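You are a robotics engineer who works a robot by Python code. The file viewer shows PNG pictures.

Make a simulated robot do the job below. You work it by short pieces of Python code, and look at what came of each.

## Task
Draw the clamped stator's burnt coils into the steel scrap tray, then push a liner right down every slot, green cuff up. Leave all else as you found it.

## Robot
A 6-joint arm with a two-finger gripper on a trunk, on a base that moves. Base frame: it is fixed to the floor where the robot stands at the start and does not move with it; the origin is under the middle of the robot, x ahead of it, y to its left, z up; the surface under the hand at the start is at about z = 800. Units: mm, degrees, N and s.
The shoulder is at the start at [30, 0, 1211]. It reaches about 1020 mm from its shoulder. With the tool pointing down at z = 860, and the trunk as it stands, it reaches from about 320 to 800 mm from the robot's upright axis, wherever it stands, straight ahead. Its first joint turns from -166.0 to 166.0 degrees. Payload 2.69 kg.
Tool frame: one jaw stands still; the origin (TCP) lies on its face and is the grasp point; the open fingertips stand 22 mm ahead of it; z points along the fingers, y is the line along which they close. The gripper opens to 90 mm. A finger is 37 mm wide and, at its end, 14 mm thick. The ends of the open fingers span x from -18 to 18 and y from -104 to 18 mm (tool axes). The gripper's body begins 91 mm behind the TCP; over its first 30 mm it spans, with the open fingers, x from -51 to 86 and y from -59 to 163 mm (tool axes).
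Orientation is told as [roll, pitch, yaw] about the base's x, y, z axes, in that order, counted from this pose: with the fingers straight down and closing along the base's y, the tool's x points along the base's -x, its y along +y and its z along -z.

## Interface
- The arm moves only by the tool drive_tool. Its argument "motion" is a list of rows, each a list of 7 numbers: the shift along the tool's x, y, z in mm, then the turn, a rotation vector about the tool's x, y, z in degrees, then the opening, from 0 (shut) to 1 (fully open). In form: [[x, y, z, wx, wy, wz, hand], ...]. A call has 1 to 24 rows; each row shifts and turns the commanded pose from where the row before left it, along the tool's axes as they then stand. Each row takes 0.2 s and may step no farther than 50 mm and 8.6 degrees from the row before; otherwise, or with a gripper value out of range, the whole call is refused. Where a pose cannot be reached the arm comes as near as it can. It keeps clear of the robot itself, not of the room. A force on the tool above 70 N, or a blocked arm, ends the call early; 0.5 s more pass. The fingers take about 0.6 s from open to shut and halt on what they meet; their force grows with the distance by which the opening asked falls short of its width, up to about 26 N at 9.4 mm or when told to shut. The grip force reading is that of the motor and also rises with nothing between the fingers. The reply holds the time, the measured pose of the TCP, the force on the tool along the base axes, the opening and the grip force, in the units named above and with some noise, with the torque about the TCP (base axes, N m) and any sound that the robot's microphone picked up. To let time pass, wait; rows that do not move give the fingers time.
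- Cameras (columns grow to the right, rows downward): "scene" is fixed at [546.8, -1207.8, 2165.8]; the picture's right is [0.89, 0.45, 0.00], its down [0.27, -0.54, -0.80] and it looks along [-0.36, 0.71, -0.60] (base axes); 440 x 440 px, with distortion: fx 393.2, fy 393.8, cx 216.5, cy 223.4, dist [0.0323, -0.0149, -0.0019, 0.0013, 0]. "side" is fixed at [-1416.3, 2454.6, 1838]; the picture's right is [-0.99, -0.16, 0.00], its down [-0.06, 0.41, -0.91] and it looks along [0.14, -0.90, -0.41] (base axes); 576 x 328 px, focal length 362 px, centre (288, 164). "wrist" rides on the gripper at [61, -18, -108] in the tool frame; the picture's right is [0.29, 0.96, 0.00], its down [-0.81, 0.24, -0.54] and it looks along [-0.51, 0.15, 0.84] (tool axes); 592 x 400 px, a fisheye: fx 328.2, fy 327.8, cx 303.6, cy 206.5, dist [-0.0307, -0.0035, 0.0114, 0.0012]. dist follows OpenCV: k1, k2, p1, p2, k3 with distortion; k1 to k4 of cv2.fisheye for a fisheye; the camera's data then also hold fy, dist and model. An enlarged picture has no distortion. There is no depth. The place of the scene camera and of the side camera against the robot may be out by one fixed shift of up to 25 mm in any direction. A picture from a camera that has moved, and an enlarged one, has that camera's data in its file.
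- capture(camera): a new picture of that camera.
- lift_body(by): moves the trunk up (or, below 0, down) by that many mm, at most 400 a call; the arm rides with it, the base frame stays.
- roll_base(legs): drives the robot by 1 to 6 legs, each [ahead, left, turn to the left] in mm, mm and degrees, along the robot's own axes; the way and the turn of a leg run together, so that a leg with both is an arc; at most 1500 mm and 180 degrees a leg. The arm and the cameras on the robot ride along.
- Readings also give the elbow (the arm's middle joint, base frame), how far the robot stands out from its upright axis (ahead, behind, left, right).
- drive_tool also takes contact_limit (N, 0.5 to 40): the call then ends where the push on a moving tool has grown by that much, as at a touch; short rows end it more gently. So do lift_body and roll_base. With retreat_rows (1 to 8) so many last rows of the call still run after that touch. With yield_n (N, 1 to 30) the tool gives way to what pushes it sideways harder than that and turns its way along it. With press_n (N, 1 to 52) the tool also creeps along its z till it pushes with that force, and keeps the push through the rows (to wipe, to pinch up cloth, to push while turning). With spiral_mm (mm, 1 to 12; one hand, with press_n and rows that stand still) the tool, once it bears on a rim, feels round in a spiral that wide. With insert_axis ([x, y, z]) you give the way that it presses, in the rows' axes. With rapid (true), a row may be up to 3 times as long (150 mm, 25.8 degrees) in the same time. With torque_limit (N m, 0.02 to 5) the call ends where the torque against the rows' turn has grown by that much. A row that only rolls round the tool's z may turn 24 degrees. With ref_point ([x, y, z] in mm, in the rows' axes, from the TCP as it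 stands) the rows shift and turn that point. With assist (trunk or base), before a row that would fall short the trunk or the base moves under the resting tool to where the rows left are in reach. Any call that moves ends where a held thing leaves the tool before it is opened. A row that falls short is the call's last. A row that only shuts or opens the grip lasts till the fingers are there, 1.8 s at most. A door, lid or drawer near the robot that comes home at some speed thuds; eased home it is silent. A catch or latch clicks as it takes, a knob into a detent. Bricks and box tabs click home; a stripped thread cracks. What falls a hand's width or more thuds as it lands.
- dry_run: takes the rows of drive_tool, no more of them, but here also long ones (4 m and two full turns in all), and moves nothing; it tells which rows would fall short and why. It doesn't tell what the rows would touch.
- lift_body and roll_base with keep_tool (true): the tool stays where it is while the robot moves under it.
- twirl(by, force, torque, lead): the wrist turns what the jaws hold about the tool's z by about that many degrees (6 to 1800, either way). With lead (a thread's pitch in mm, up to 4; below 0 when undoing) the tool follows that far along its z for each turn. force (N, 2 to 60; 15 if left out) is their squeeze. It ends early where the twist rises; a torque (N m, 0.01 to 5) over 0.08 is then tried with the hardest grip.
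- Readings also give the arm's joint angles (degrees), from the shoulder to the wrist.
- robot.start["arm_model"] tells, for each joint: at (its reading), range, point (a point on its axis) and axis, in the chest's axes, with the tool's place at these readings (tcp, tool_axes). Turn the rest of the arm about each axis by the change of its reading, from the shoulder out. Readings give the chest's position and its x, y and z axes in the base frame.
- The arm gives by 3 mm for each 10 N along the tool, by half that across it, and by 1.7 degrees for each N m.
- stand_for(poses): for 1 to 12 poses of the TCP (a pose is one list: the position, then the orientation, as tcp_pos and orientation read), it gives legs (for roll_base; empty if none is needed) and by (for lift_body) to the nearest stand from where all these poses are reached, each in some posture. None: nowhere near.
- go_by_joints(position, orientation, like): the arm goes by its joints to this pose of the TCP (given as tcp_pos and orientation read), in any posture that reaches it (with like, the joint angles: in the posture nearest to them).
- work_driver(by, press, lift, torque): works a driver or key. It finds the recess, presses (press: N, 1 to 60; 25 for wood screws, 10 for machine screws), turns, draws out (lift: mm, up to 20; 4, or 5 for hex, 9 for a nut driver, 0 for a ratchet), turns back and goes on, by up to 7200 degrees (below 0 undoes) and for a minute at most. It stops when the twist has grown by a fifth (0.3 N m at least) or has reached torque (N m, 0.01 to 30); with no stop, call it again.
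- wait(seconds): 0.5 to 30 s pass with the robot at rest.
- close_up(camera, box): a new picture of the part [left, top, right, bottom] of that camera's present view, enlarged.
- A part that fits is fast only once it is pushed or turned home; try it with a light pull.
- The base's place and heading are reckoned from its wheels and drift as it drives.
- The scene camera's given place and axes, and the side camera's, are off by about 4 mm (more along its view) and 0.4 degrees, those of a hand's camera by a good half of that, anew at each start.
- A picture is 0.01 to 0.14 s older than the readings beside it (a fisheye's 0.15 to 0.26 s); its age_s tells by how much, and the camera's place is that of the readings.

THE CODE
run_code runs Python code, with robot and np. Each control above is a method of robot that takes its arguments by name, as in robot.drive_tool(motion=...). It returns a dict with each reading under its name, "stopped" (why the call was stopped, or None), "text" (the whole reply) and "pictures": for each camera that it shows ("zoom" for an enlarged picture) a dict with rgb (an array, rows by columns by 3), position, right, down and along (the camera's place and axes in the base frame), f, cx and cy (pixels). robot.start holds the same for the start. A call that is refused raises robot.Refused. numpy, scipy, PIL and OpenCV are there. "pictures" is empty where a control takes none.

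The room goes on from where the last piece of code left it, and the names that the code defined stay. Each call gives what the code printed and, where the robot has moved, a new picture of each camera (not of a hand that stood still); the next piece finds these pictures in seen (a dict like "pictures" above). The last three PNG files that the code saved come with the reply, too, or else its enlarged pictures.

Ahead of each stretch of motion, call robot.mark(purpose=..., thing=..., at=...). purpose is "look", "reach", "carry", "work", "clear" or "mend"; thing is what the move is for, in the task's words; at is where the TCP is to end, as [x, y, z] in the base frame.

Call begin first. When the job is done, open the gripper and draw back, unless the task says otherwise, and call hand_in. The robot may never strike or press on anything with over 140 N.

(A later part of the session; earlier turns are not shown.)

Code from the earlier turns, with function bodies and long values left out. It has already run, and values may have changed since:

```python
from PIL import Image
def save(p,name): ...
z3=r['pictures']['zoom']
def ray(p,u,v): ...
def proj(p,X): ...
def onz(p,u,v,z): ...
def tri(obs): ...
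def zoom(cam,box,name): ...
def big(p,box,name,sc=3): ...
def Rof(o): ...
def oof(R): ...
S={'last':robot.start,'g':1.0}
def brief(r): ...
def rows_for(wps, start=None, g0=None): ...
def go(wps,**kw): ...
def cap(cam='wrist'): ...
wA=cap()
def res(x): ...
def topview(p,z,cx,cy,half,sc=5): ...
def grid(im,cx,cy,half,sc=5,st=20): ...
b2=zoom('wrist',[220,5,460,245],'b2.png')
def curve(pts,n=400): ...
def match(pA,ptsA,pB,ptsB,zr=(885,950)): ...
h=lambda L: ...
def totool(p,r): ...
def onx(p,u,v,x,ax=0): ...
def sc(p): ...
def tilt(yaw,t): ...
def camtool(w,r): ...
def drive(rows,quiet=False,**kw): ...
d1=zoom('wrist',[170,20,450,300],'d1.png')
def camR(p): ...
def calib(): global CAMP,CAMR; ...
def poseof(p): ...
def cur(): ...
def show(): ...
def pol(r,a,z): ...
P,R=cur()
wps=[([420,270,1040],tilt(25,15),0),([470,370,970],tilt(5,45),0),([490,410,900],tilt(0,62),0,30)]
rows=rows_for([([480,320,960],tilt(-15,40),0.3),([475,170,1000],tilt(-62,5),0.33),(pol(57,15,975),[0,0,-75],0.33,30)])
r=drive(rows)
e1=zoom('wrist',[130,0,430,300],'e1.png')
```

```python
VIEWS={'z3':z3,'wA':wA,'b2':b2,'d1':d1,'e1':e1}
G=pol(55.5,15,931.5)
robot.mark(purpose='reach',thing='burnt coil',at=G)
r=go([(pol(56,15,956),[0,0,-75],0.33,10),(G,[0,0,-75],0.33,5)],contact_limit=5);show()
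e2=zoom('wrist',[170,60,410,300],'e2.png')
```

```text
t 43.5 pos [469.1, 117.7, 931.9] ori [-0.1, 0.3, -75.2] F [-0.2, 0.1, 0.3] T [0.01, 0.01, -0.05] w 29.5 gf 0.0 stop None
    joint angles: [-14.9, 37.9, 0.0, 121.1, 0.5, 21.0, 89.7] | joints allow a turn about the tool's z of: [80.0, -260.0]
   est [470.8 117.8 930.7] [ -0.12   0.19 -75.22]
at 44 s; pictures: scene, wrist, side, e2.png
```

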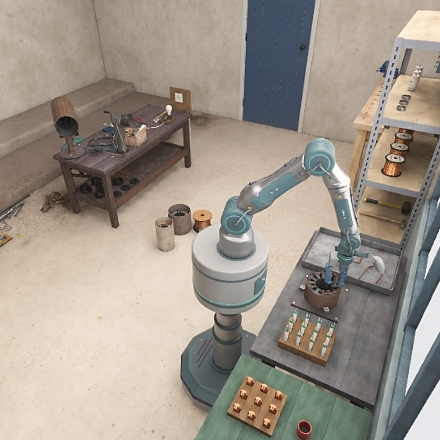

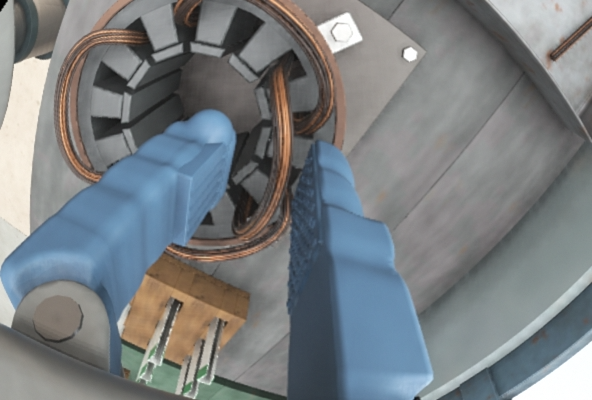

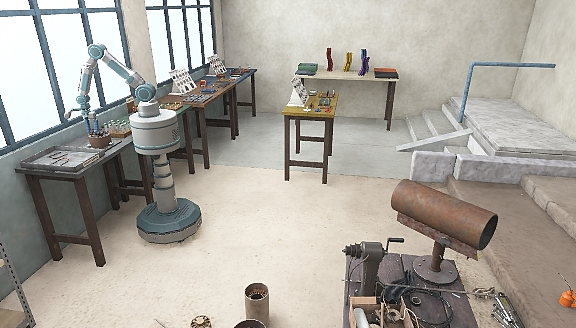

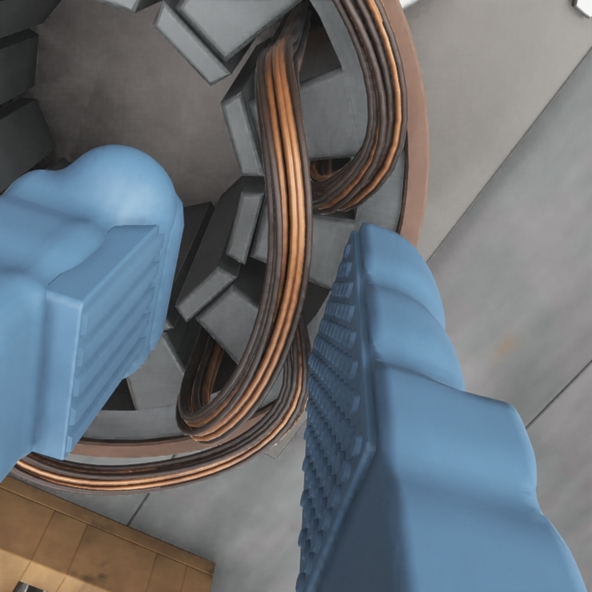

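```python
def pull(ztop):
    P,R=cur()
    robot.mark(purpose='work',thing='burnt coil',at=[P[0],P[1],ztop])
    r=go([([P[0],P[1],P[2]+16],None,0,4),([P[0],P[1],P[2]+85],None,0,16),([P[0],P[1],ztop],None,0,25)]);show()
    return r
r=drive([[0,-3,0,0,0,0,0.25],[0,-2.5,0,0,0,0,0.15],[0,0,0,0,0,0,0.0]]);show()
if r['grip_width']>3: r=pull(1045)
e3=zoom('wrist',[130,0,430,300],'e3.png')
e4=zoom('scene',[300,235,370,305],'e4.png')
```

```text
t 44.7 pos [464.9, 118.2, 932.4] ori [-0.1, 0.0, -75.8] F [-1.4, -1.2, -0.4] T [0.08, 0.05, -0.37] w 8.4 gf 25.3 stop None
    joint angles: [-15.0, 37.5, 0.0, 122.0, 0.1, 20.4, 90.6] | joints allow a turn about the tool's z of: [80.0, -260.0]
   est [464.7 115.5 930.5] [-3.000e-02 -1.000e-02 -7.571e+01]
t 47.3 pos [463.8, 116.2, 1047.6] ori [-0.1, -0.1, -75.2] F [-0.3, -0.2, -1.3] T [0.01, 0.01, -0.04] w 8.1 gf 26.3 stop None
    joint angles: [-15.0, 23.1, 0.0, 121.4, -0.2, 35.3, 90.4] | joints allow a turn about the tool's z of: [80.0, -260.0] | heard: pop
   est [ 464.5  115.1 1045.9] [ 5.00e-02 -1.50e-01 -7.53e+01]
at 47 s; pictures: scene, wrist, side, e3.png, e4.png
```

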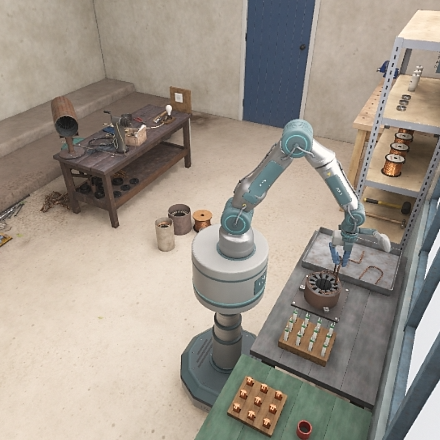

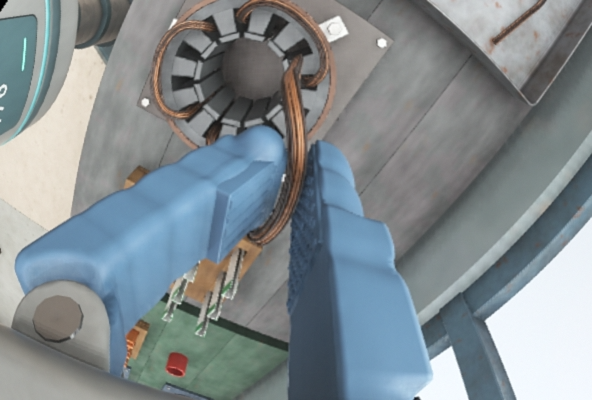

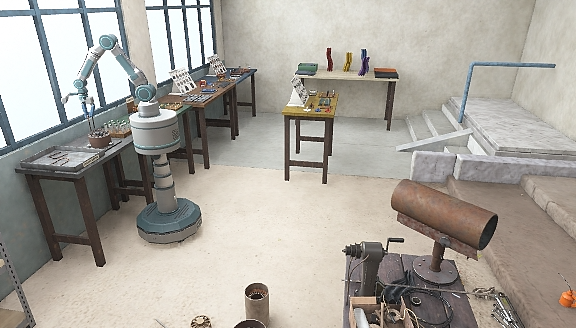

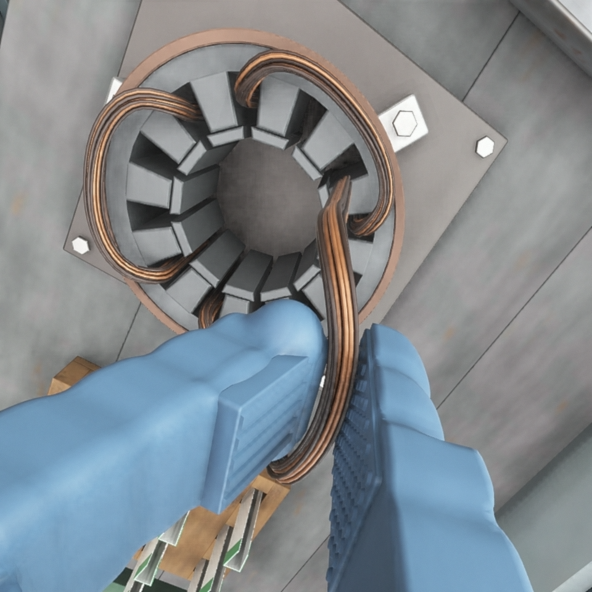

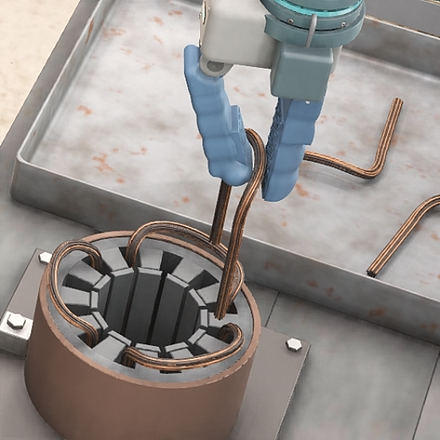

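```python
VIEWS['e3']=e3
def lay(x,y,yaw,via,t=62,zend=868):
    robot.mark(purpose='carry',thing='burnt coil',at=[x,y,zend])
    rows=rows_for(via+[([x,y,zend+25],tilt(yaw,t),0,35)]); d=robot.dry_run(motion=rows)['text']; print(len(rows),d)
    if 'every row' not in d: return None
    r=drive(rows)
    r=go([([x,y,zend],tilt(yaw,t),0,5)],contact_limit=3);show()
    return r
r=lay(420,325,-80,[([450,230,1030],tilt(-77,12),0),([430,310,960],tilt(-80,42),0)])
c2=zoom('scene',[295,215,405,325],'c2.png')
```

```text
10 would fall short: row 5, 6, 7, 8, 9, 10 (row 5: joint 6 at its end (1 is at the shoulder); short by 20.0 mm and 6.0 degrees; another posture of the arm reaches the last pose; with assist the robot looks for a place from which the rows are in reach)
at 47 s; pictures: scene, wrist, side, c2.png
```

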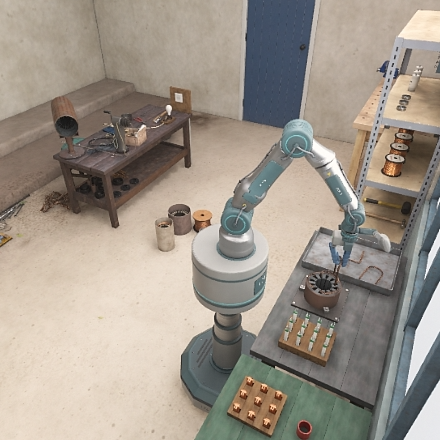

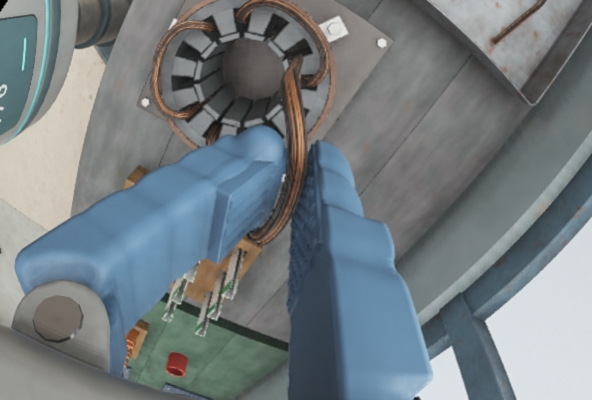

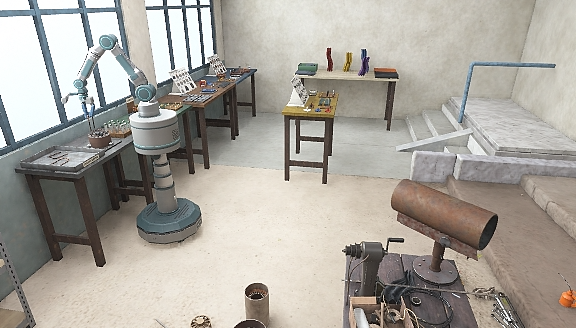

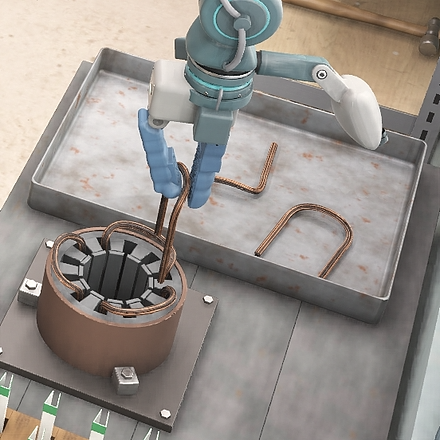

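```python
r=lay(390,420,0,[([440,240,1035],tilt(-45,8),0),([400,370,970],tilt(-8,40),0)])
c2=zoom('scene',[295,215,405,325],'c2.png')
```

```text
13 every row is in reach
t 50.5 pos [388.8, 420.8, 895.3] ori [61.9, 0.0, 0.2] F [-0.8, -0.2, -1.4] T [-0.02, -0.01, 0.0] w 8.1 gf 25.9 stop None
    joint angles: [-30.4, 59.4, 0.0, 120.0, 120.1, 61.6, -89.7] | joints allow a turn about the tool's z of: [260.0, -80.0]
t 52.0 pos [390.1, 421.6, 868.9] ori [62.3, -0.2, 0.2] F [-0.4, 0.4, 0.0] T [0.01, 0.03, 0.01] w 7.5 gf 26.1 stop None
    joint angles: [-30.3, 63.7, 0.0, 117.4, 120.8, 63.0, -91.4] | joints allow a turn about the tool's z of: [260.0, -80.0]
   est [388.2 422.7 867.9] [62.43 -0.14  0.17]
at 52 s; pictures: scene, wrist, side, c2.png
```

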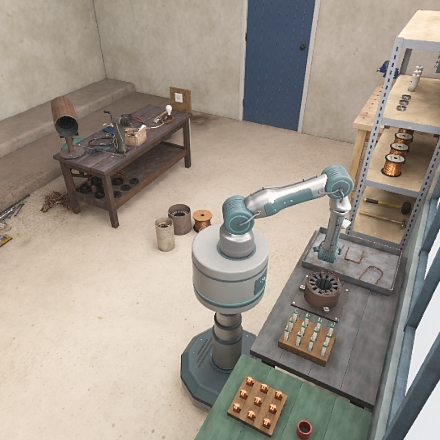

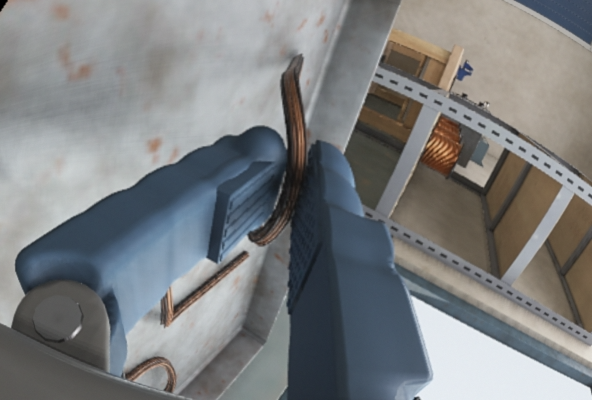

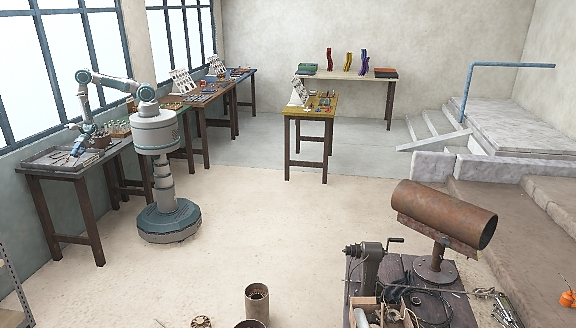

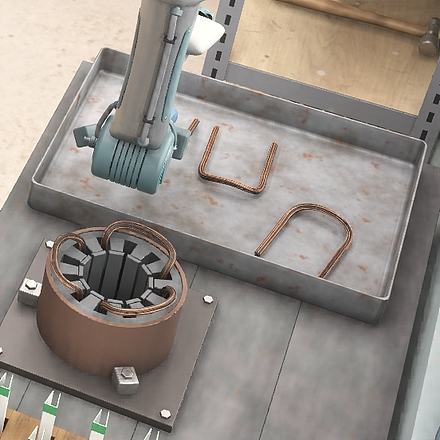

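```python
def release():
    P,R=cur()
    robot.mark(purpose='clear',thing='burnt coil',at=list(P+R@np.array([0,10,-52])))
    return drive([[0,0,0,0,0,0,0.22],[0,0,-12,0,0,0,0.22],[0,2,-20,0,0,0,0.22],[0,8,-20,0,0,0,0.25]])
release()
robot.mark(purpose='reach',thing='burnt coil',at=pol(79,75,955))
rows=rows_for([([405,320,960],tilt(-3,38),0.3),([428,200,980],tilt(-14,4),0.33),(pol(79,75,958),[0,0,-15],0.33,20)])
print(len(rows), robot.dry_run(motion=rows)['text'])
r=drive(rows);show()
f1=zoom('wrist',[110,0,410,300],'f1.png'); VIEWS['f1']=f1
Image.fromarray(grid(topview(f1,911,415,105,90),415,105,90)).save('t1.png')
```

```text
t 53.7 pos [388.8, 378.4, 901.6] ori [62.1, -0.1, -0.1] F [-0.1, 0.1, 0.0] T [-0.01, 0.0, -0.02] w 22.3 gf 0.1 stop None
    joint angles: [-25.0, 58.5, 0.0, 123.4, 116.2, 63.1, -92.3] | joints allow a turn about the tool's z of: [260.0, -80.0]
10 every row is in reach
t 56.7 pos [436.2, 179.9, 956.4] ori [0.1, 0.1, -14.9] F [0.0, -0.1, 0.0] T [-0.01, 0.0, 0.03] w 44.2 gf 0.1 stop None
    joint angles: [-23.8, 33.8, 0.0, 123.3, 0.5, 22.7, 38.3] | joints allow a turn about the tool's z of: [130.0, -210.0]
   est [436.6 180.2 955. ] [  0.07   0.15 -14.86]
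at 57 s; pictures: scene, wrist, side, f1.png, t1.png
```

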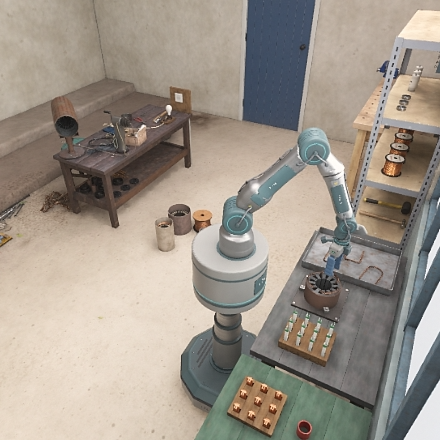

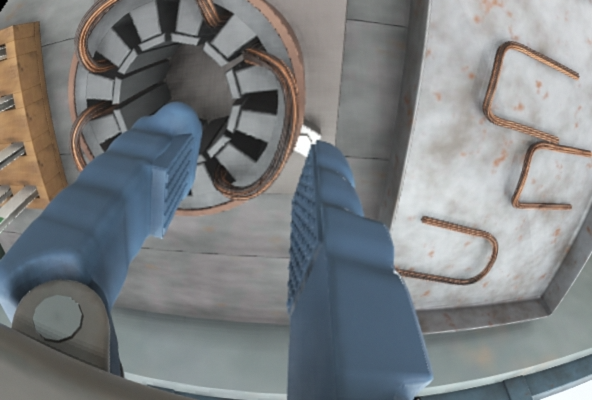

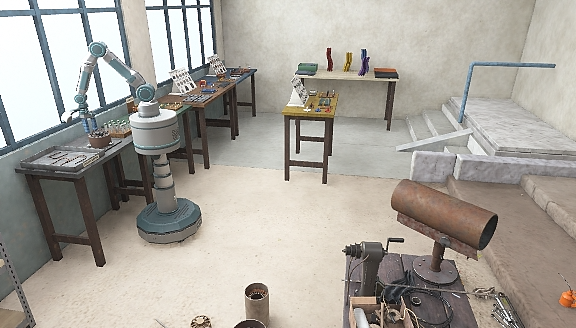

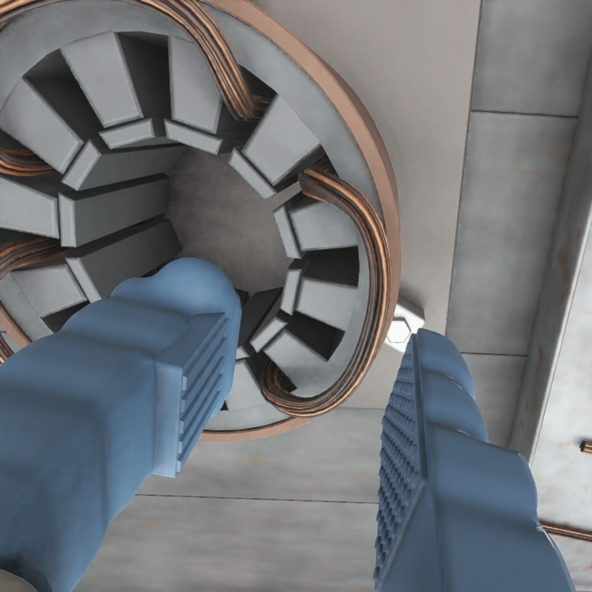

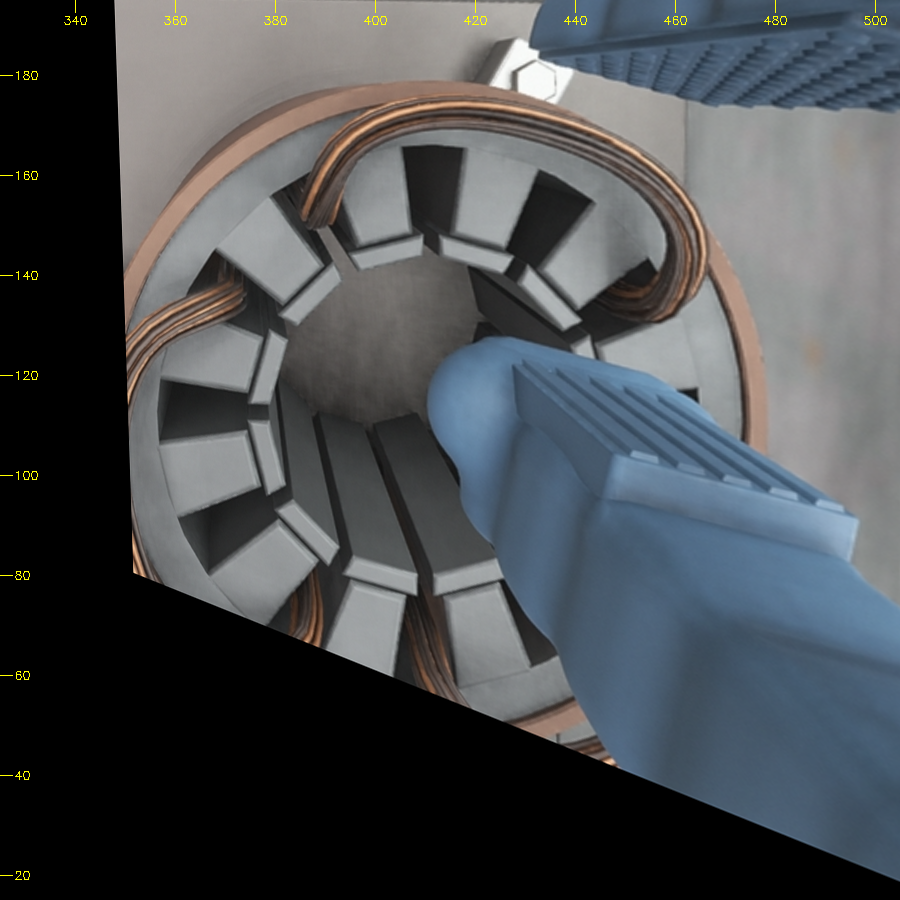

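```python
_rf=rows_for
def rows_for(wps,start=None,g0=None):
    # opening is set in one step per stretch (tiny changes make it swing wide)
    p,R=cur() if start is None else start
    rows=[]; g=S['g'] if g0 is None else g0
    for w in wps:
        g=g if w[2] is None else w[2]
        rows+=_rf([w],start=(p,R),g0=g); p=np.array(w[0],float); R=R if w[1] is None else Rof(w[1])
    return rows
G=pol(76.5,75,914.5)
robot.mark(purpose='reach',thing='burnt coil',at=G)
r=go([(pol(77,75,938),[0,0,-15],0.33,10),(G,[0,0,-15],0.33,5)],contact_limit=5);show()
f2=zoom('wrist',[170,60,410,300],'f2.png')
f3=zoom('side',[80,112,120,142],'f3.png')
```

```text
t 58.9 pos [434.3, 175.9, 916.3] ori [0.1, 0.2, -14.9] F [-0.7, 1.3, 1.5] T [-0.03, 0.02, 0.01] w 29.2 gf 0.0 stop None
    joint angles: [-23.4, 39.0, 0.0, 123.3, 0.6, 17.6, 37.8] | joints allow a turn about the tool's z of: [130.0, -210.0]
   est [434.1 176.  915.2] [  0.03   0.16 -14.96]
at 59 s; pictures: scene, wrist, side, f2.png, f3.png
```

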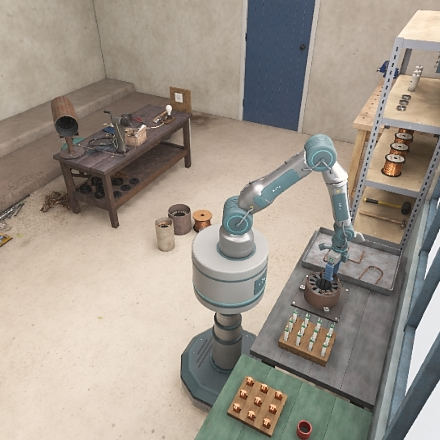

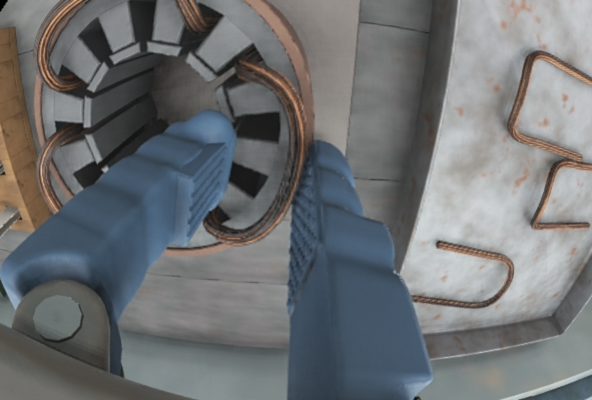

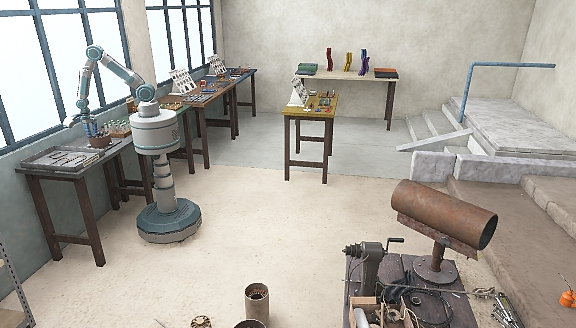

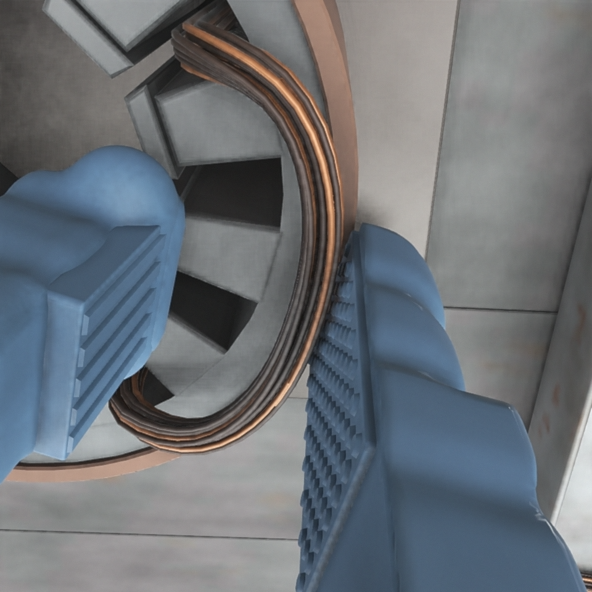

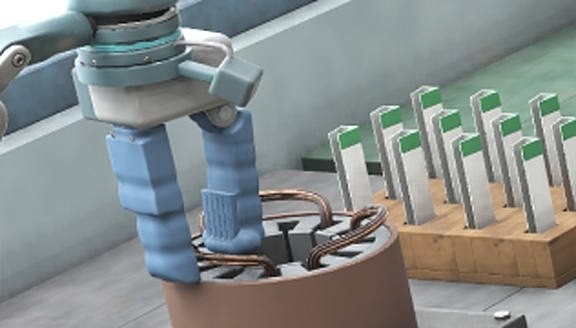

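```python
r=drive([[0,0,0,0,0,0,0.0]]);show()
P,R=cur()
robot.mark(purpose='work',thing='burnt coil',at=[P[0],P[1],1030])
r=go([([P[0],P[1],P[2]+20],None,0,4)],contact_limit=40);show()
f2=zoom('wrist',[170,30,410,270],'f2.png')
```

```text
t 59.8 pos [434.2, 176.2, 916.8] ori [0.0, 0.1, -15.0] F [0.4, -0.3, 1.2] T [0.05, 0.0, 0.0] w 9.9 gf 25.9 stop None
    mean force: [0.18, 0.13, 0.91] | joint angles: [-23.5, 39.0, 0.0, 123.2, 0.4, 17.7, 38.1] | joints allow a turn about the tool's z of: [130.0, -210.0] | heard: pop
   est [434.  176.2 915.6] [ -0.03   0.11 -14.99]
t 61.1 pos [433.9, 174.7, 936.1] ori [0.1, 0.2, -14.9] F [1.6, -0.1, -0.9] T [0.03, 0.01, -0.04] w 9.9 gf 25.7 stop None
    joint angles: [-23.3, 36.3, 0.0, 123.6, 0.6, 20.1, 37.6] | joints allow a turn about the tool's z of: [130.0, -210.0]
   est [433.6 175.2 935. ] [  0.15   0.29 -14.93]
at 61 s; pictures: scene, wrist, side, f2.png
```

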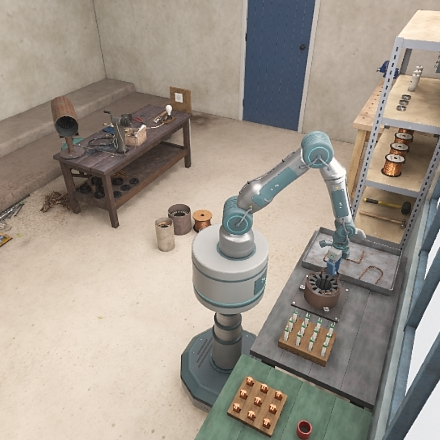

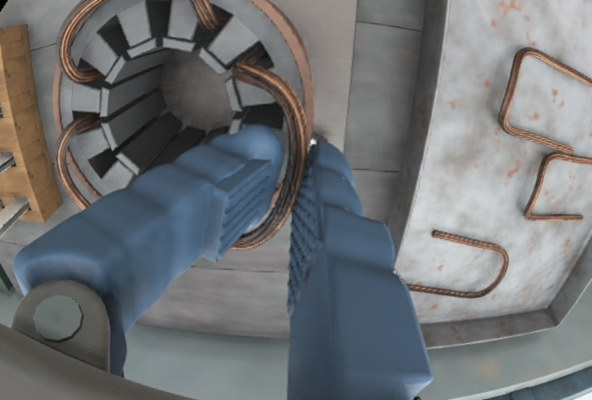

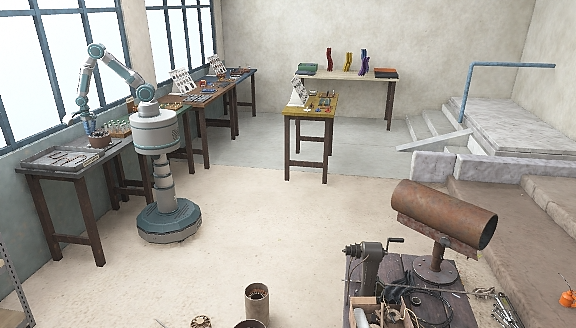

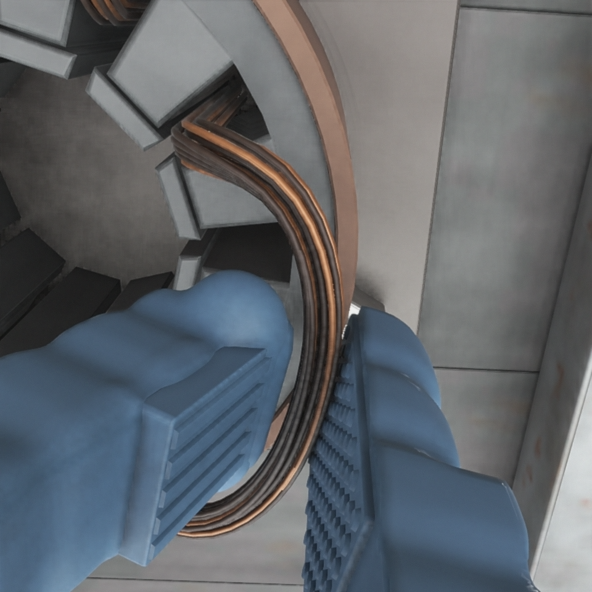

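```python
r=go([([P[0],P[1],995],None,0,16),([P[0],P[1],1020],None,0,25)]);show()
f4=zoom('wrist',[130,0,430,300],'f4.png'); VIEWS['f4']=f4
if 5<r['grip_width']:
    r=lay(610,455,-5,[([510,300,1010],tilt(-10,20),0),([590,420,960],tilt(-5,50),0)],t=66,zend=880)
c2=zoom('scene',[295,215,405,325],'c2.png')
```

```text
t 62.6 pos [434.2, 175.8, 1021.1] ori [0.1, 0.2, -14.9] F [-0.3, -0.4, -1.3] T [0.01, 0.02, -0.01] w 9.9 gf 26.1 stop None
    joint angles: [-23.5, 25.5, 0.0, 123.3, 0.3, 31.2, 38.2] | joints allow a turn about the tool's z of: [130.0, -210.0]
   est [ 434.2  176.6 1020. ] [  0.2    0.19 -14.92]
10 every row is in reach
t 65.0 pos [611.1, 453.8, 908.0] ori [65.7, -0.2, -4.7] F [0.3, -0.8, -0.2] T [0.0, -0.01, -0.05] w 9.9 gf 26.2 stop None
    joint angles: [-22.9, 68.9, 0.0, 82.8, 102.7, 55.7, -60.1] | joints allow a turn about the tool's z of: [230.0, -110.0]
t 66.5 pos [609.9, 455.3, 880.0] ori [66.1, 0.2, -5.2] F [-0.3, 0.1, -1.2] T [0.03, 0.07, 0.01] w 9.9 gf 26.3 stop None
    joint angles: [-23.1, 72.7, 0.0, 80.0, 104.0, 56.1, -60.9] | joints allow a turn about the tool's z of: [230.0, -110.0]
   est [609.4 456.8 878.8] [66.17  0.28 -5.4 ]
at 67 s; pictures: scene, wrist, side, f4.png, c2.png
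```

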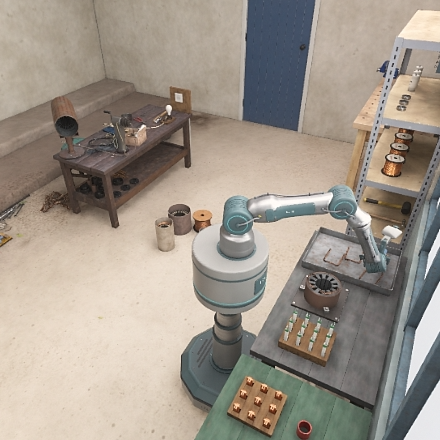

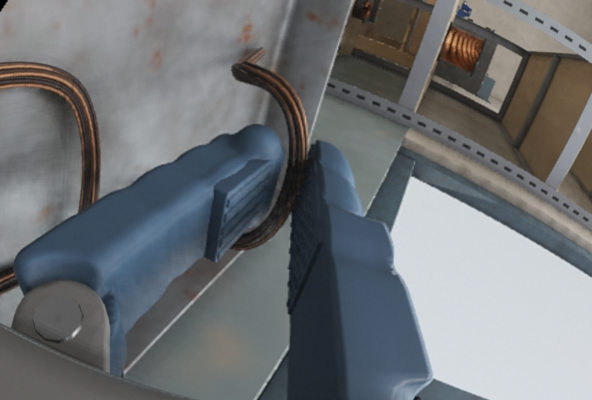

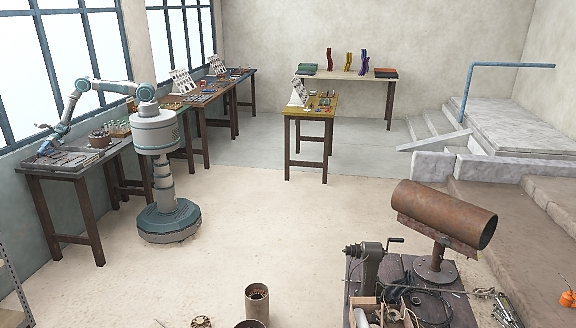

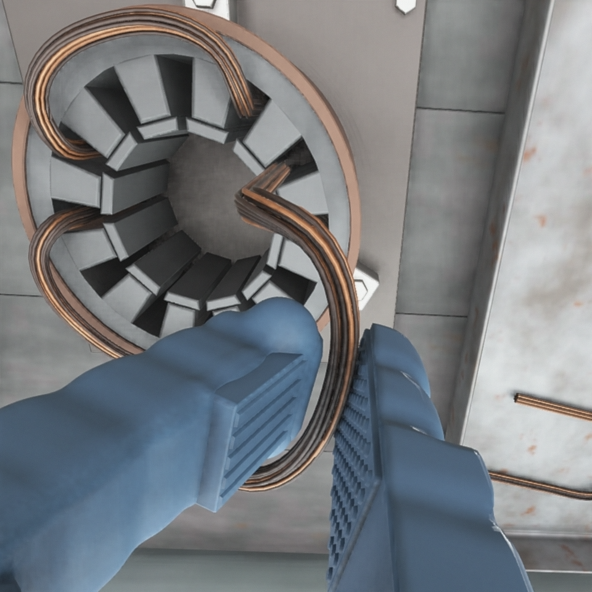

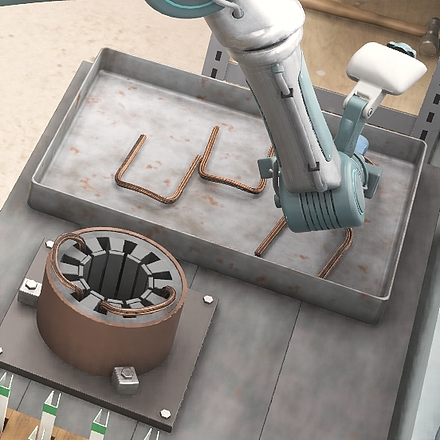

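```python
release()
robot.mark(purpose='reach',thing='burnt coil',at=pol(59,315,958))
rows=rows_for([([570,330,965],tilt(5,42),0.33),([475,110,990],tilt(38,4),0.33),(pol(59,315,958),[0,0,45],0.33,25)])
print(len(rows), robot.dry_run(motion=rows)['text'])
r=drive(rows);show()
g1=zoom('wrist',[200,0,500,300],'g1.png'); VIEWS['g1']=g1
Image.fromarray(grid(topview(g1,911,415,105,90),415,105,90)).save('t1.png')
c2=zoom('scene',[295,215,405,325],'c2.png')
```

```text
t 68.2 pos [605.8, 412.1, 908.6] ori [66.1, 0.3, -5.4] F [0.1, 0.0, -0.4] T [0.01, 0.0, -0.01] w 22.2 gf 0.1 stop None
    joint angles: [-19.3, 67.4, 0.0, 87.5, 101.8, 58.1, -62.9] | joints allow a turn about the tool's z of: [230.0, -110.0]
13 every row is in reach
t 71.3 pos [459.7, 60.2, 957.6] ori [0.2, -0.2, 45.2] F [0.1, 0.4, -0.2] T [-0.02, -0.04, 0.01] w 29.6 gf 0.1 stop None
    joint angles: [-7.9, 32.9, 0.0, 125.1, 0.8, 21.8, -38.0] | joints allow a turn about the tool's z of: [210.0, -130.0]
   est [459.2  61.8 957.2] [ 0.18 -0.23 45.2 ]
at 71 s; pictures: scene, wrist, side, g1.png, t1.png, c2.png
```

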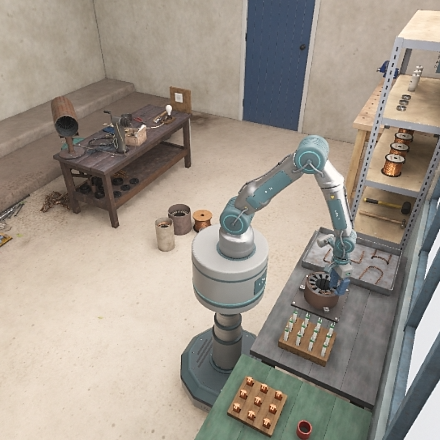

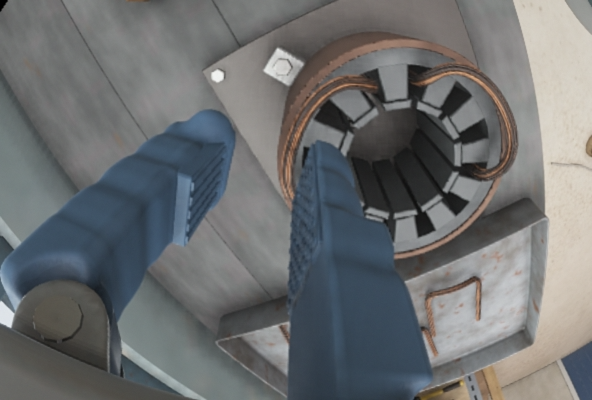

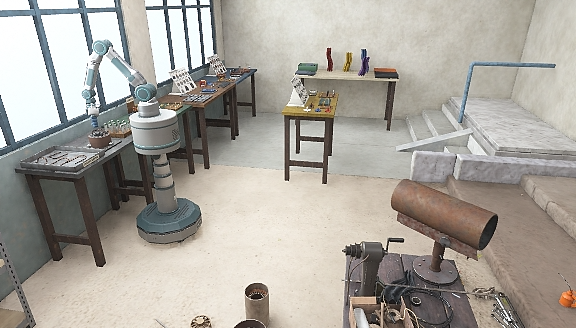

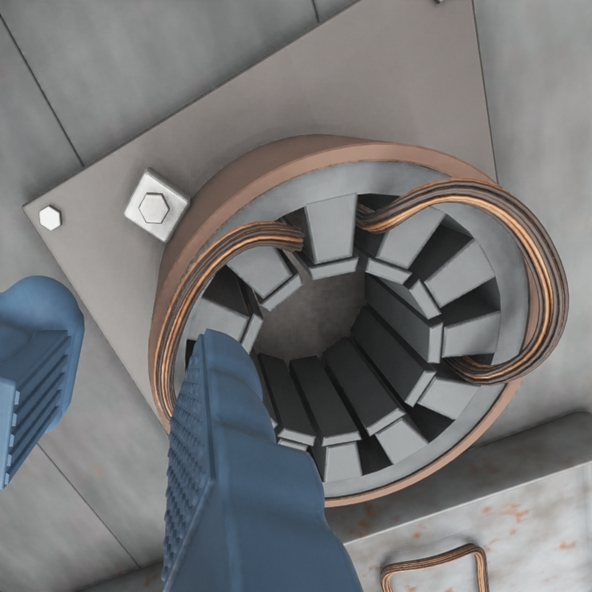

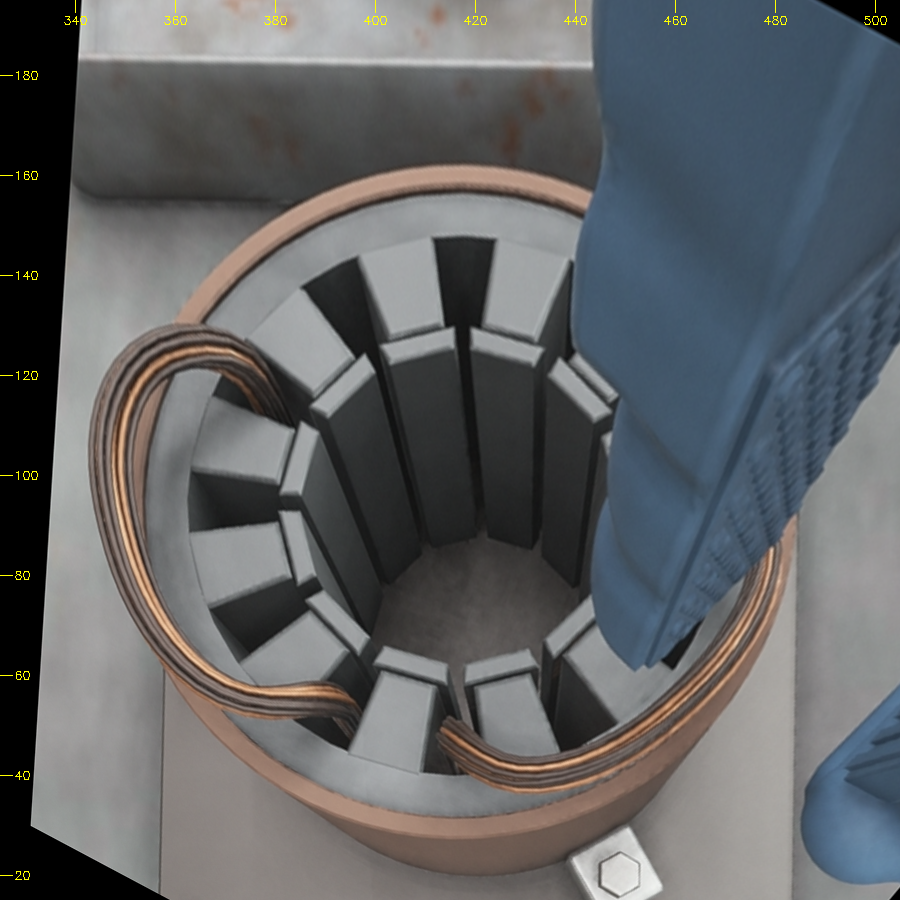

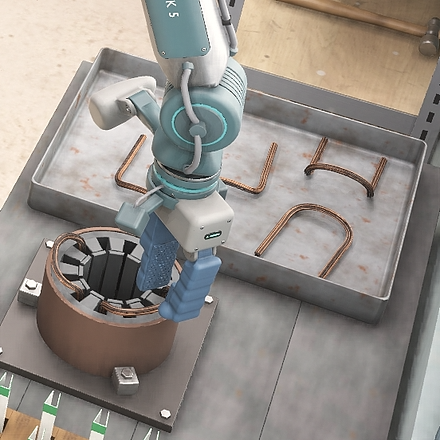

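```python
G=pol(59.5,315,915)
robot.mark(purpose='reach',thing='burnt coil',at=G)
r=go([(pol(59,315,938),[0,0,45],0.33,10),(G,[0,0,45],0.33,5)],contact_limit=5);show()
g2=zoom('wrist',[170,60,410,300],'g2.png')
```

```text
t 73.1 pos [456.3, 58.8, 934.5] ori [0.0, 0.2, 45.0] F [-0.7, 0.1, 0.3] T [0.01, 0.01, 0.0] w 29.6 gf 0.0 stop stopped in row 5: the force on the tool changed by as much as was asked; the commanded pose now lies on the row's line, as far along as the tool got
    joint angles: [-8.0, 35.9, 0.0, 125.3, -0.4, 18.8, -36.7] | joints allow a turn about the tool's z of: [210.0, -130.0] | stopped in row 5: the force on the tool changed by as much as was asked; the commanded pose now lies on the row's line, as far along as the tool got
   est [455.6  59.8 934.1] [ 0.07  0.25 45.16]
at 73 s; pictures: scene, wrist, side, g2.png
```

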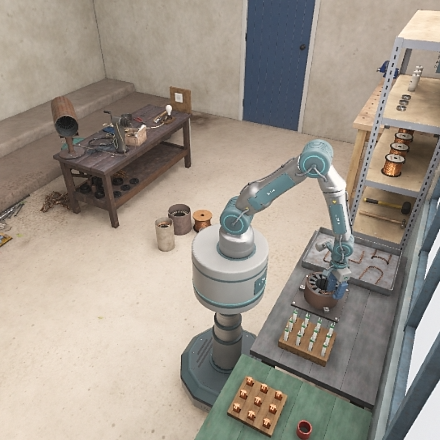

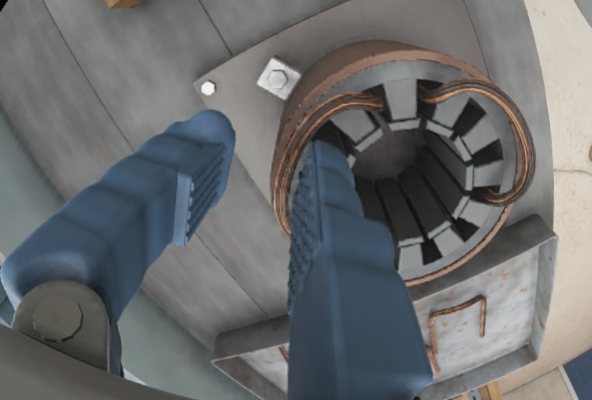

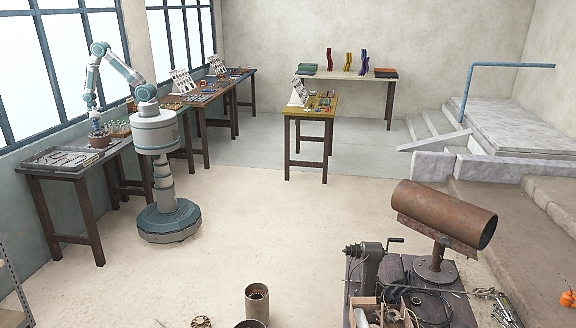

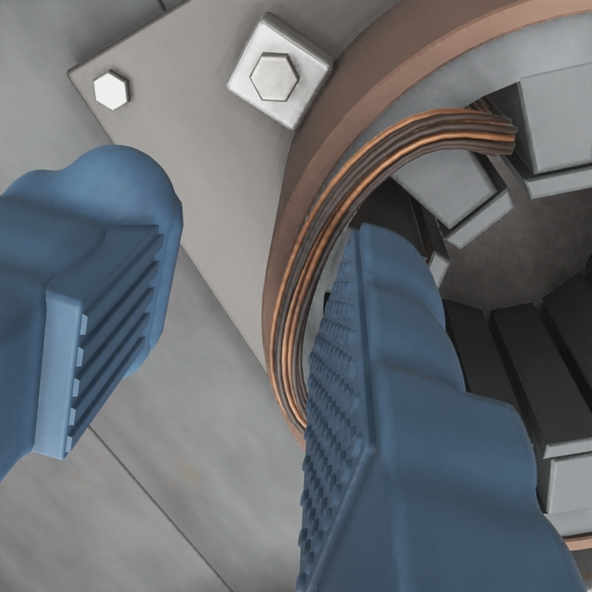

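```python
G=pol(56,315,915)
robot.mark(purpose='reach',thing='burnt coil',at=G)
r=go([(pol(56,315,934),[0,0,45],0.33,5),(G,[0,0,45],0.33,5)],contact_limit=5);show()
g2=zoom('wrist',[170,60,410,300],'g2.png')
```

```text
t 74.5 pos [455.7, 62.5, 915.6] ori [0.0, 0.2, 45.0] F [0.6, -0.6, -0.7] T [-0.02, -0.01, -0.02] w 29.6 gf 0.1 stop None
    joint angles: [-8.5, 38.5, 0.0, 125.0, -0.5, 16.4, -36.2] | joints allow a turn about the tool's z of: [210.0, -130.0]
   est [454.3  61.7 915.3] [4.000e-02 2.000e-01 4.515e+01]
at 75 s; pictures: scene, wrist, side, g2.png
```

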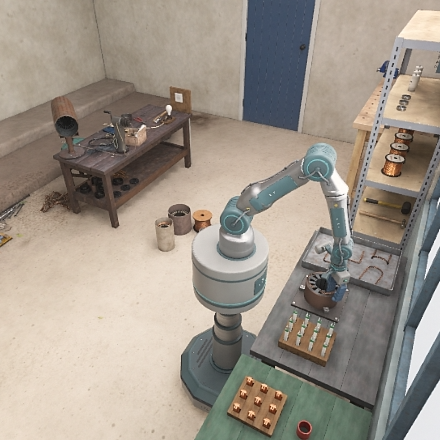

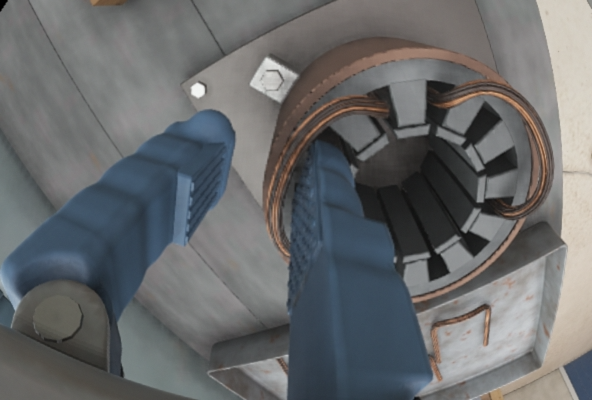

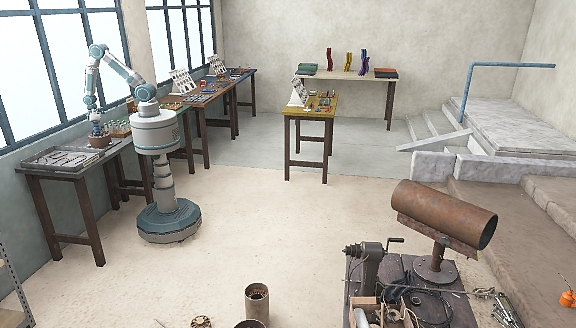

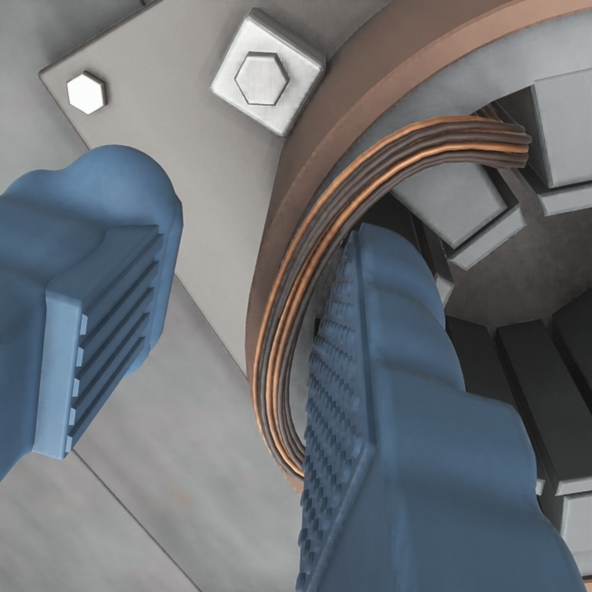

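```python
r=drive([[0,-3,0,0,0,0,0.2],[0,0,0,0,0,0,0.0]]);show()
P,R=cur()
robot.mark(purpose='work',thing='burnt coil',at=[P[0],P[1],1025])
r=go([([P[0],P[1],P[2]+20],None,0,4)],contact_limit=40);show()
g2=zoom('wrist',[170,60,410,300],'g2.png')
```

```text
t 75.2 pos [458.1, 61.2, 915.1] ori [0.0, 0.1, 44.8] F [-3.6, 1.0, -0.1] T [0.03, 0.09, -0.08] w 10.0 gf 25.9 stop None
    joint angles: [-8.1, 38.7, 0.0, 124.8, 0.0, 16.5, -36.6] | joints allow a turn about the tool's z of: [210.0, -130.0]
   est [456.4  60.9 914.9] [ 0.06  0.09 44.81]
t 76.7 pos [457.1, 59.2, 934.9] ori [0.0, -0.1, 44.9] F [0.5, 0.9, -0.3] T [-0.02, -0.03, 0.01] w 10.0 gf 25.7 stop None
    joint angles: [-8.1, 35.8, 0.0, 125.4, -0.3, 18.5, -36.4] | joints allow a turn about the tool's z of: [210.0, -130.0] | heard: pop
   est [456.7  59.9 934.1] [-8.000e-02  4.000e-02  4.492e+01]
at 77 s; pictures: scene, wrist, side, g2.png
```

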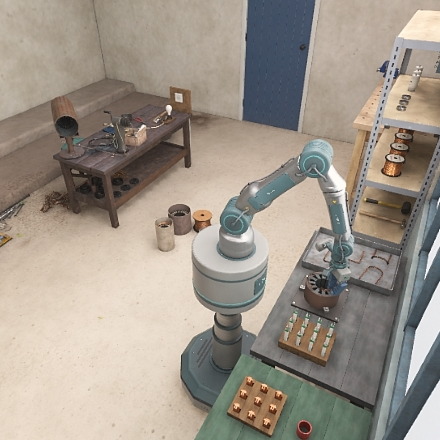

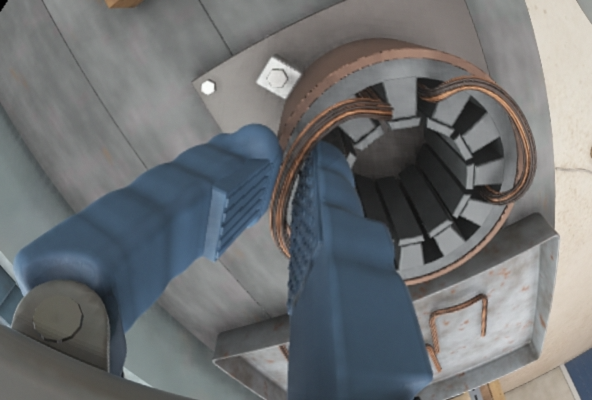

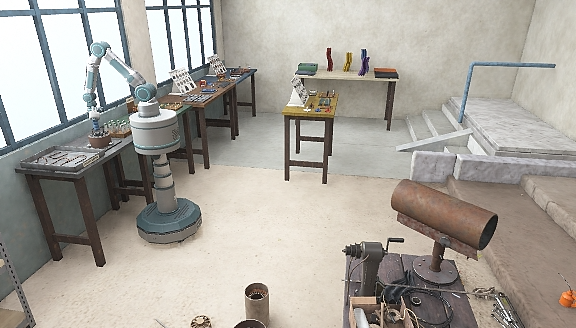

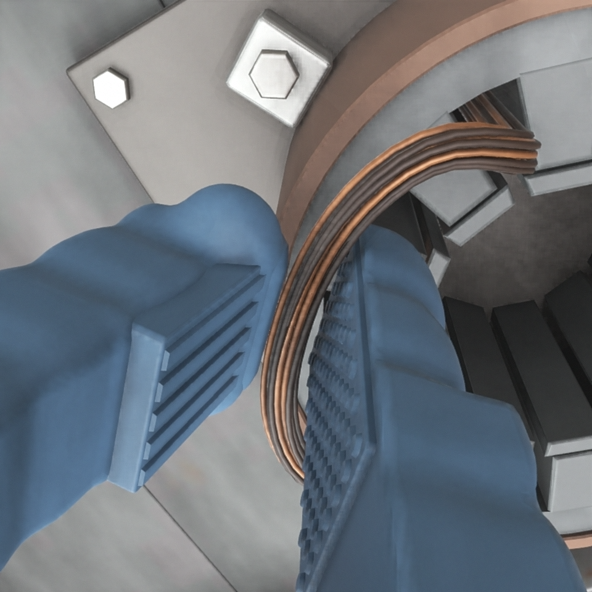

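```python
r=go([([P[0],P[1],995],None,0,16),([P[0],P[1],1028],None,0,20)]);show()
g4=zoom('wrist',[170,0,470,300],'g4.png'); VIEWS['g4']=g4
g5=zoom('scene',[300,245,370,315],'g5.png')
```

```text
t 78.4 pos [456.3, 62.0, 1028.2] ori [0.0, -0.1, 44.9] F [0.8, 0.4, -1.5] T [-0.01, -0.06, -0.02] w 10.0 gf 25.6 stop None
    joint angles: [-8.2, 23.5, 0.0, 124.9, -0.2, 31.3, -36.4] | joints allow a turn about the tool's z of: [210.0, -130.0]
   est [ 456.    60.9 1026.9] [4.000e-02 1.000e-02 4.483e+01]
at 78 s; pictures: scene, wrist, side, g4.png, g5.png
```

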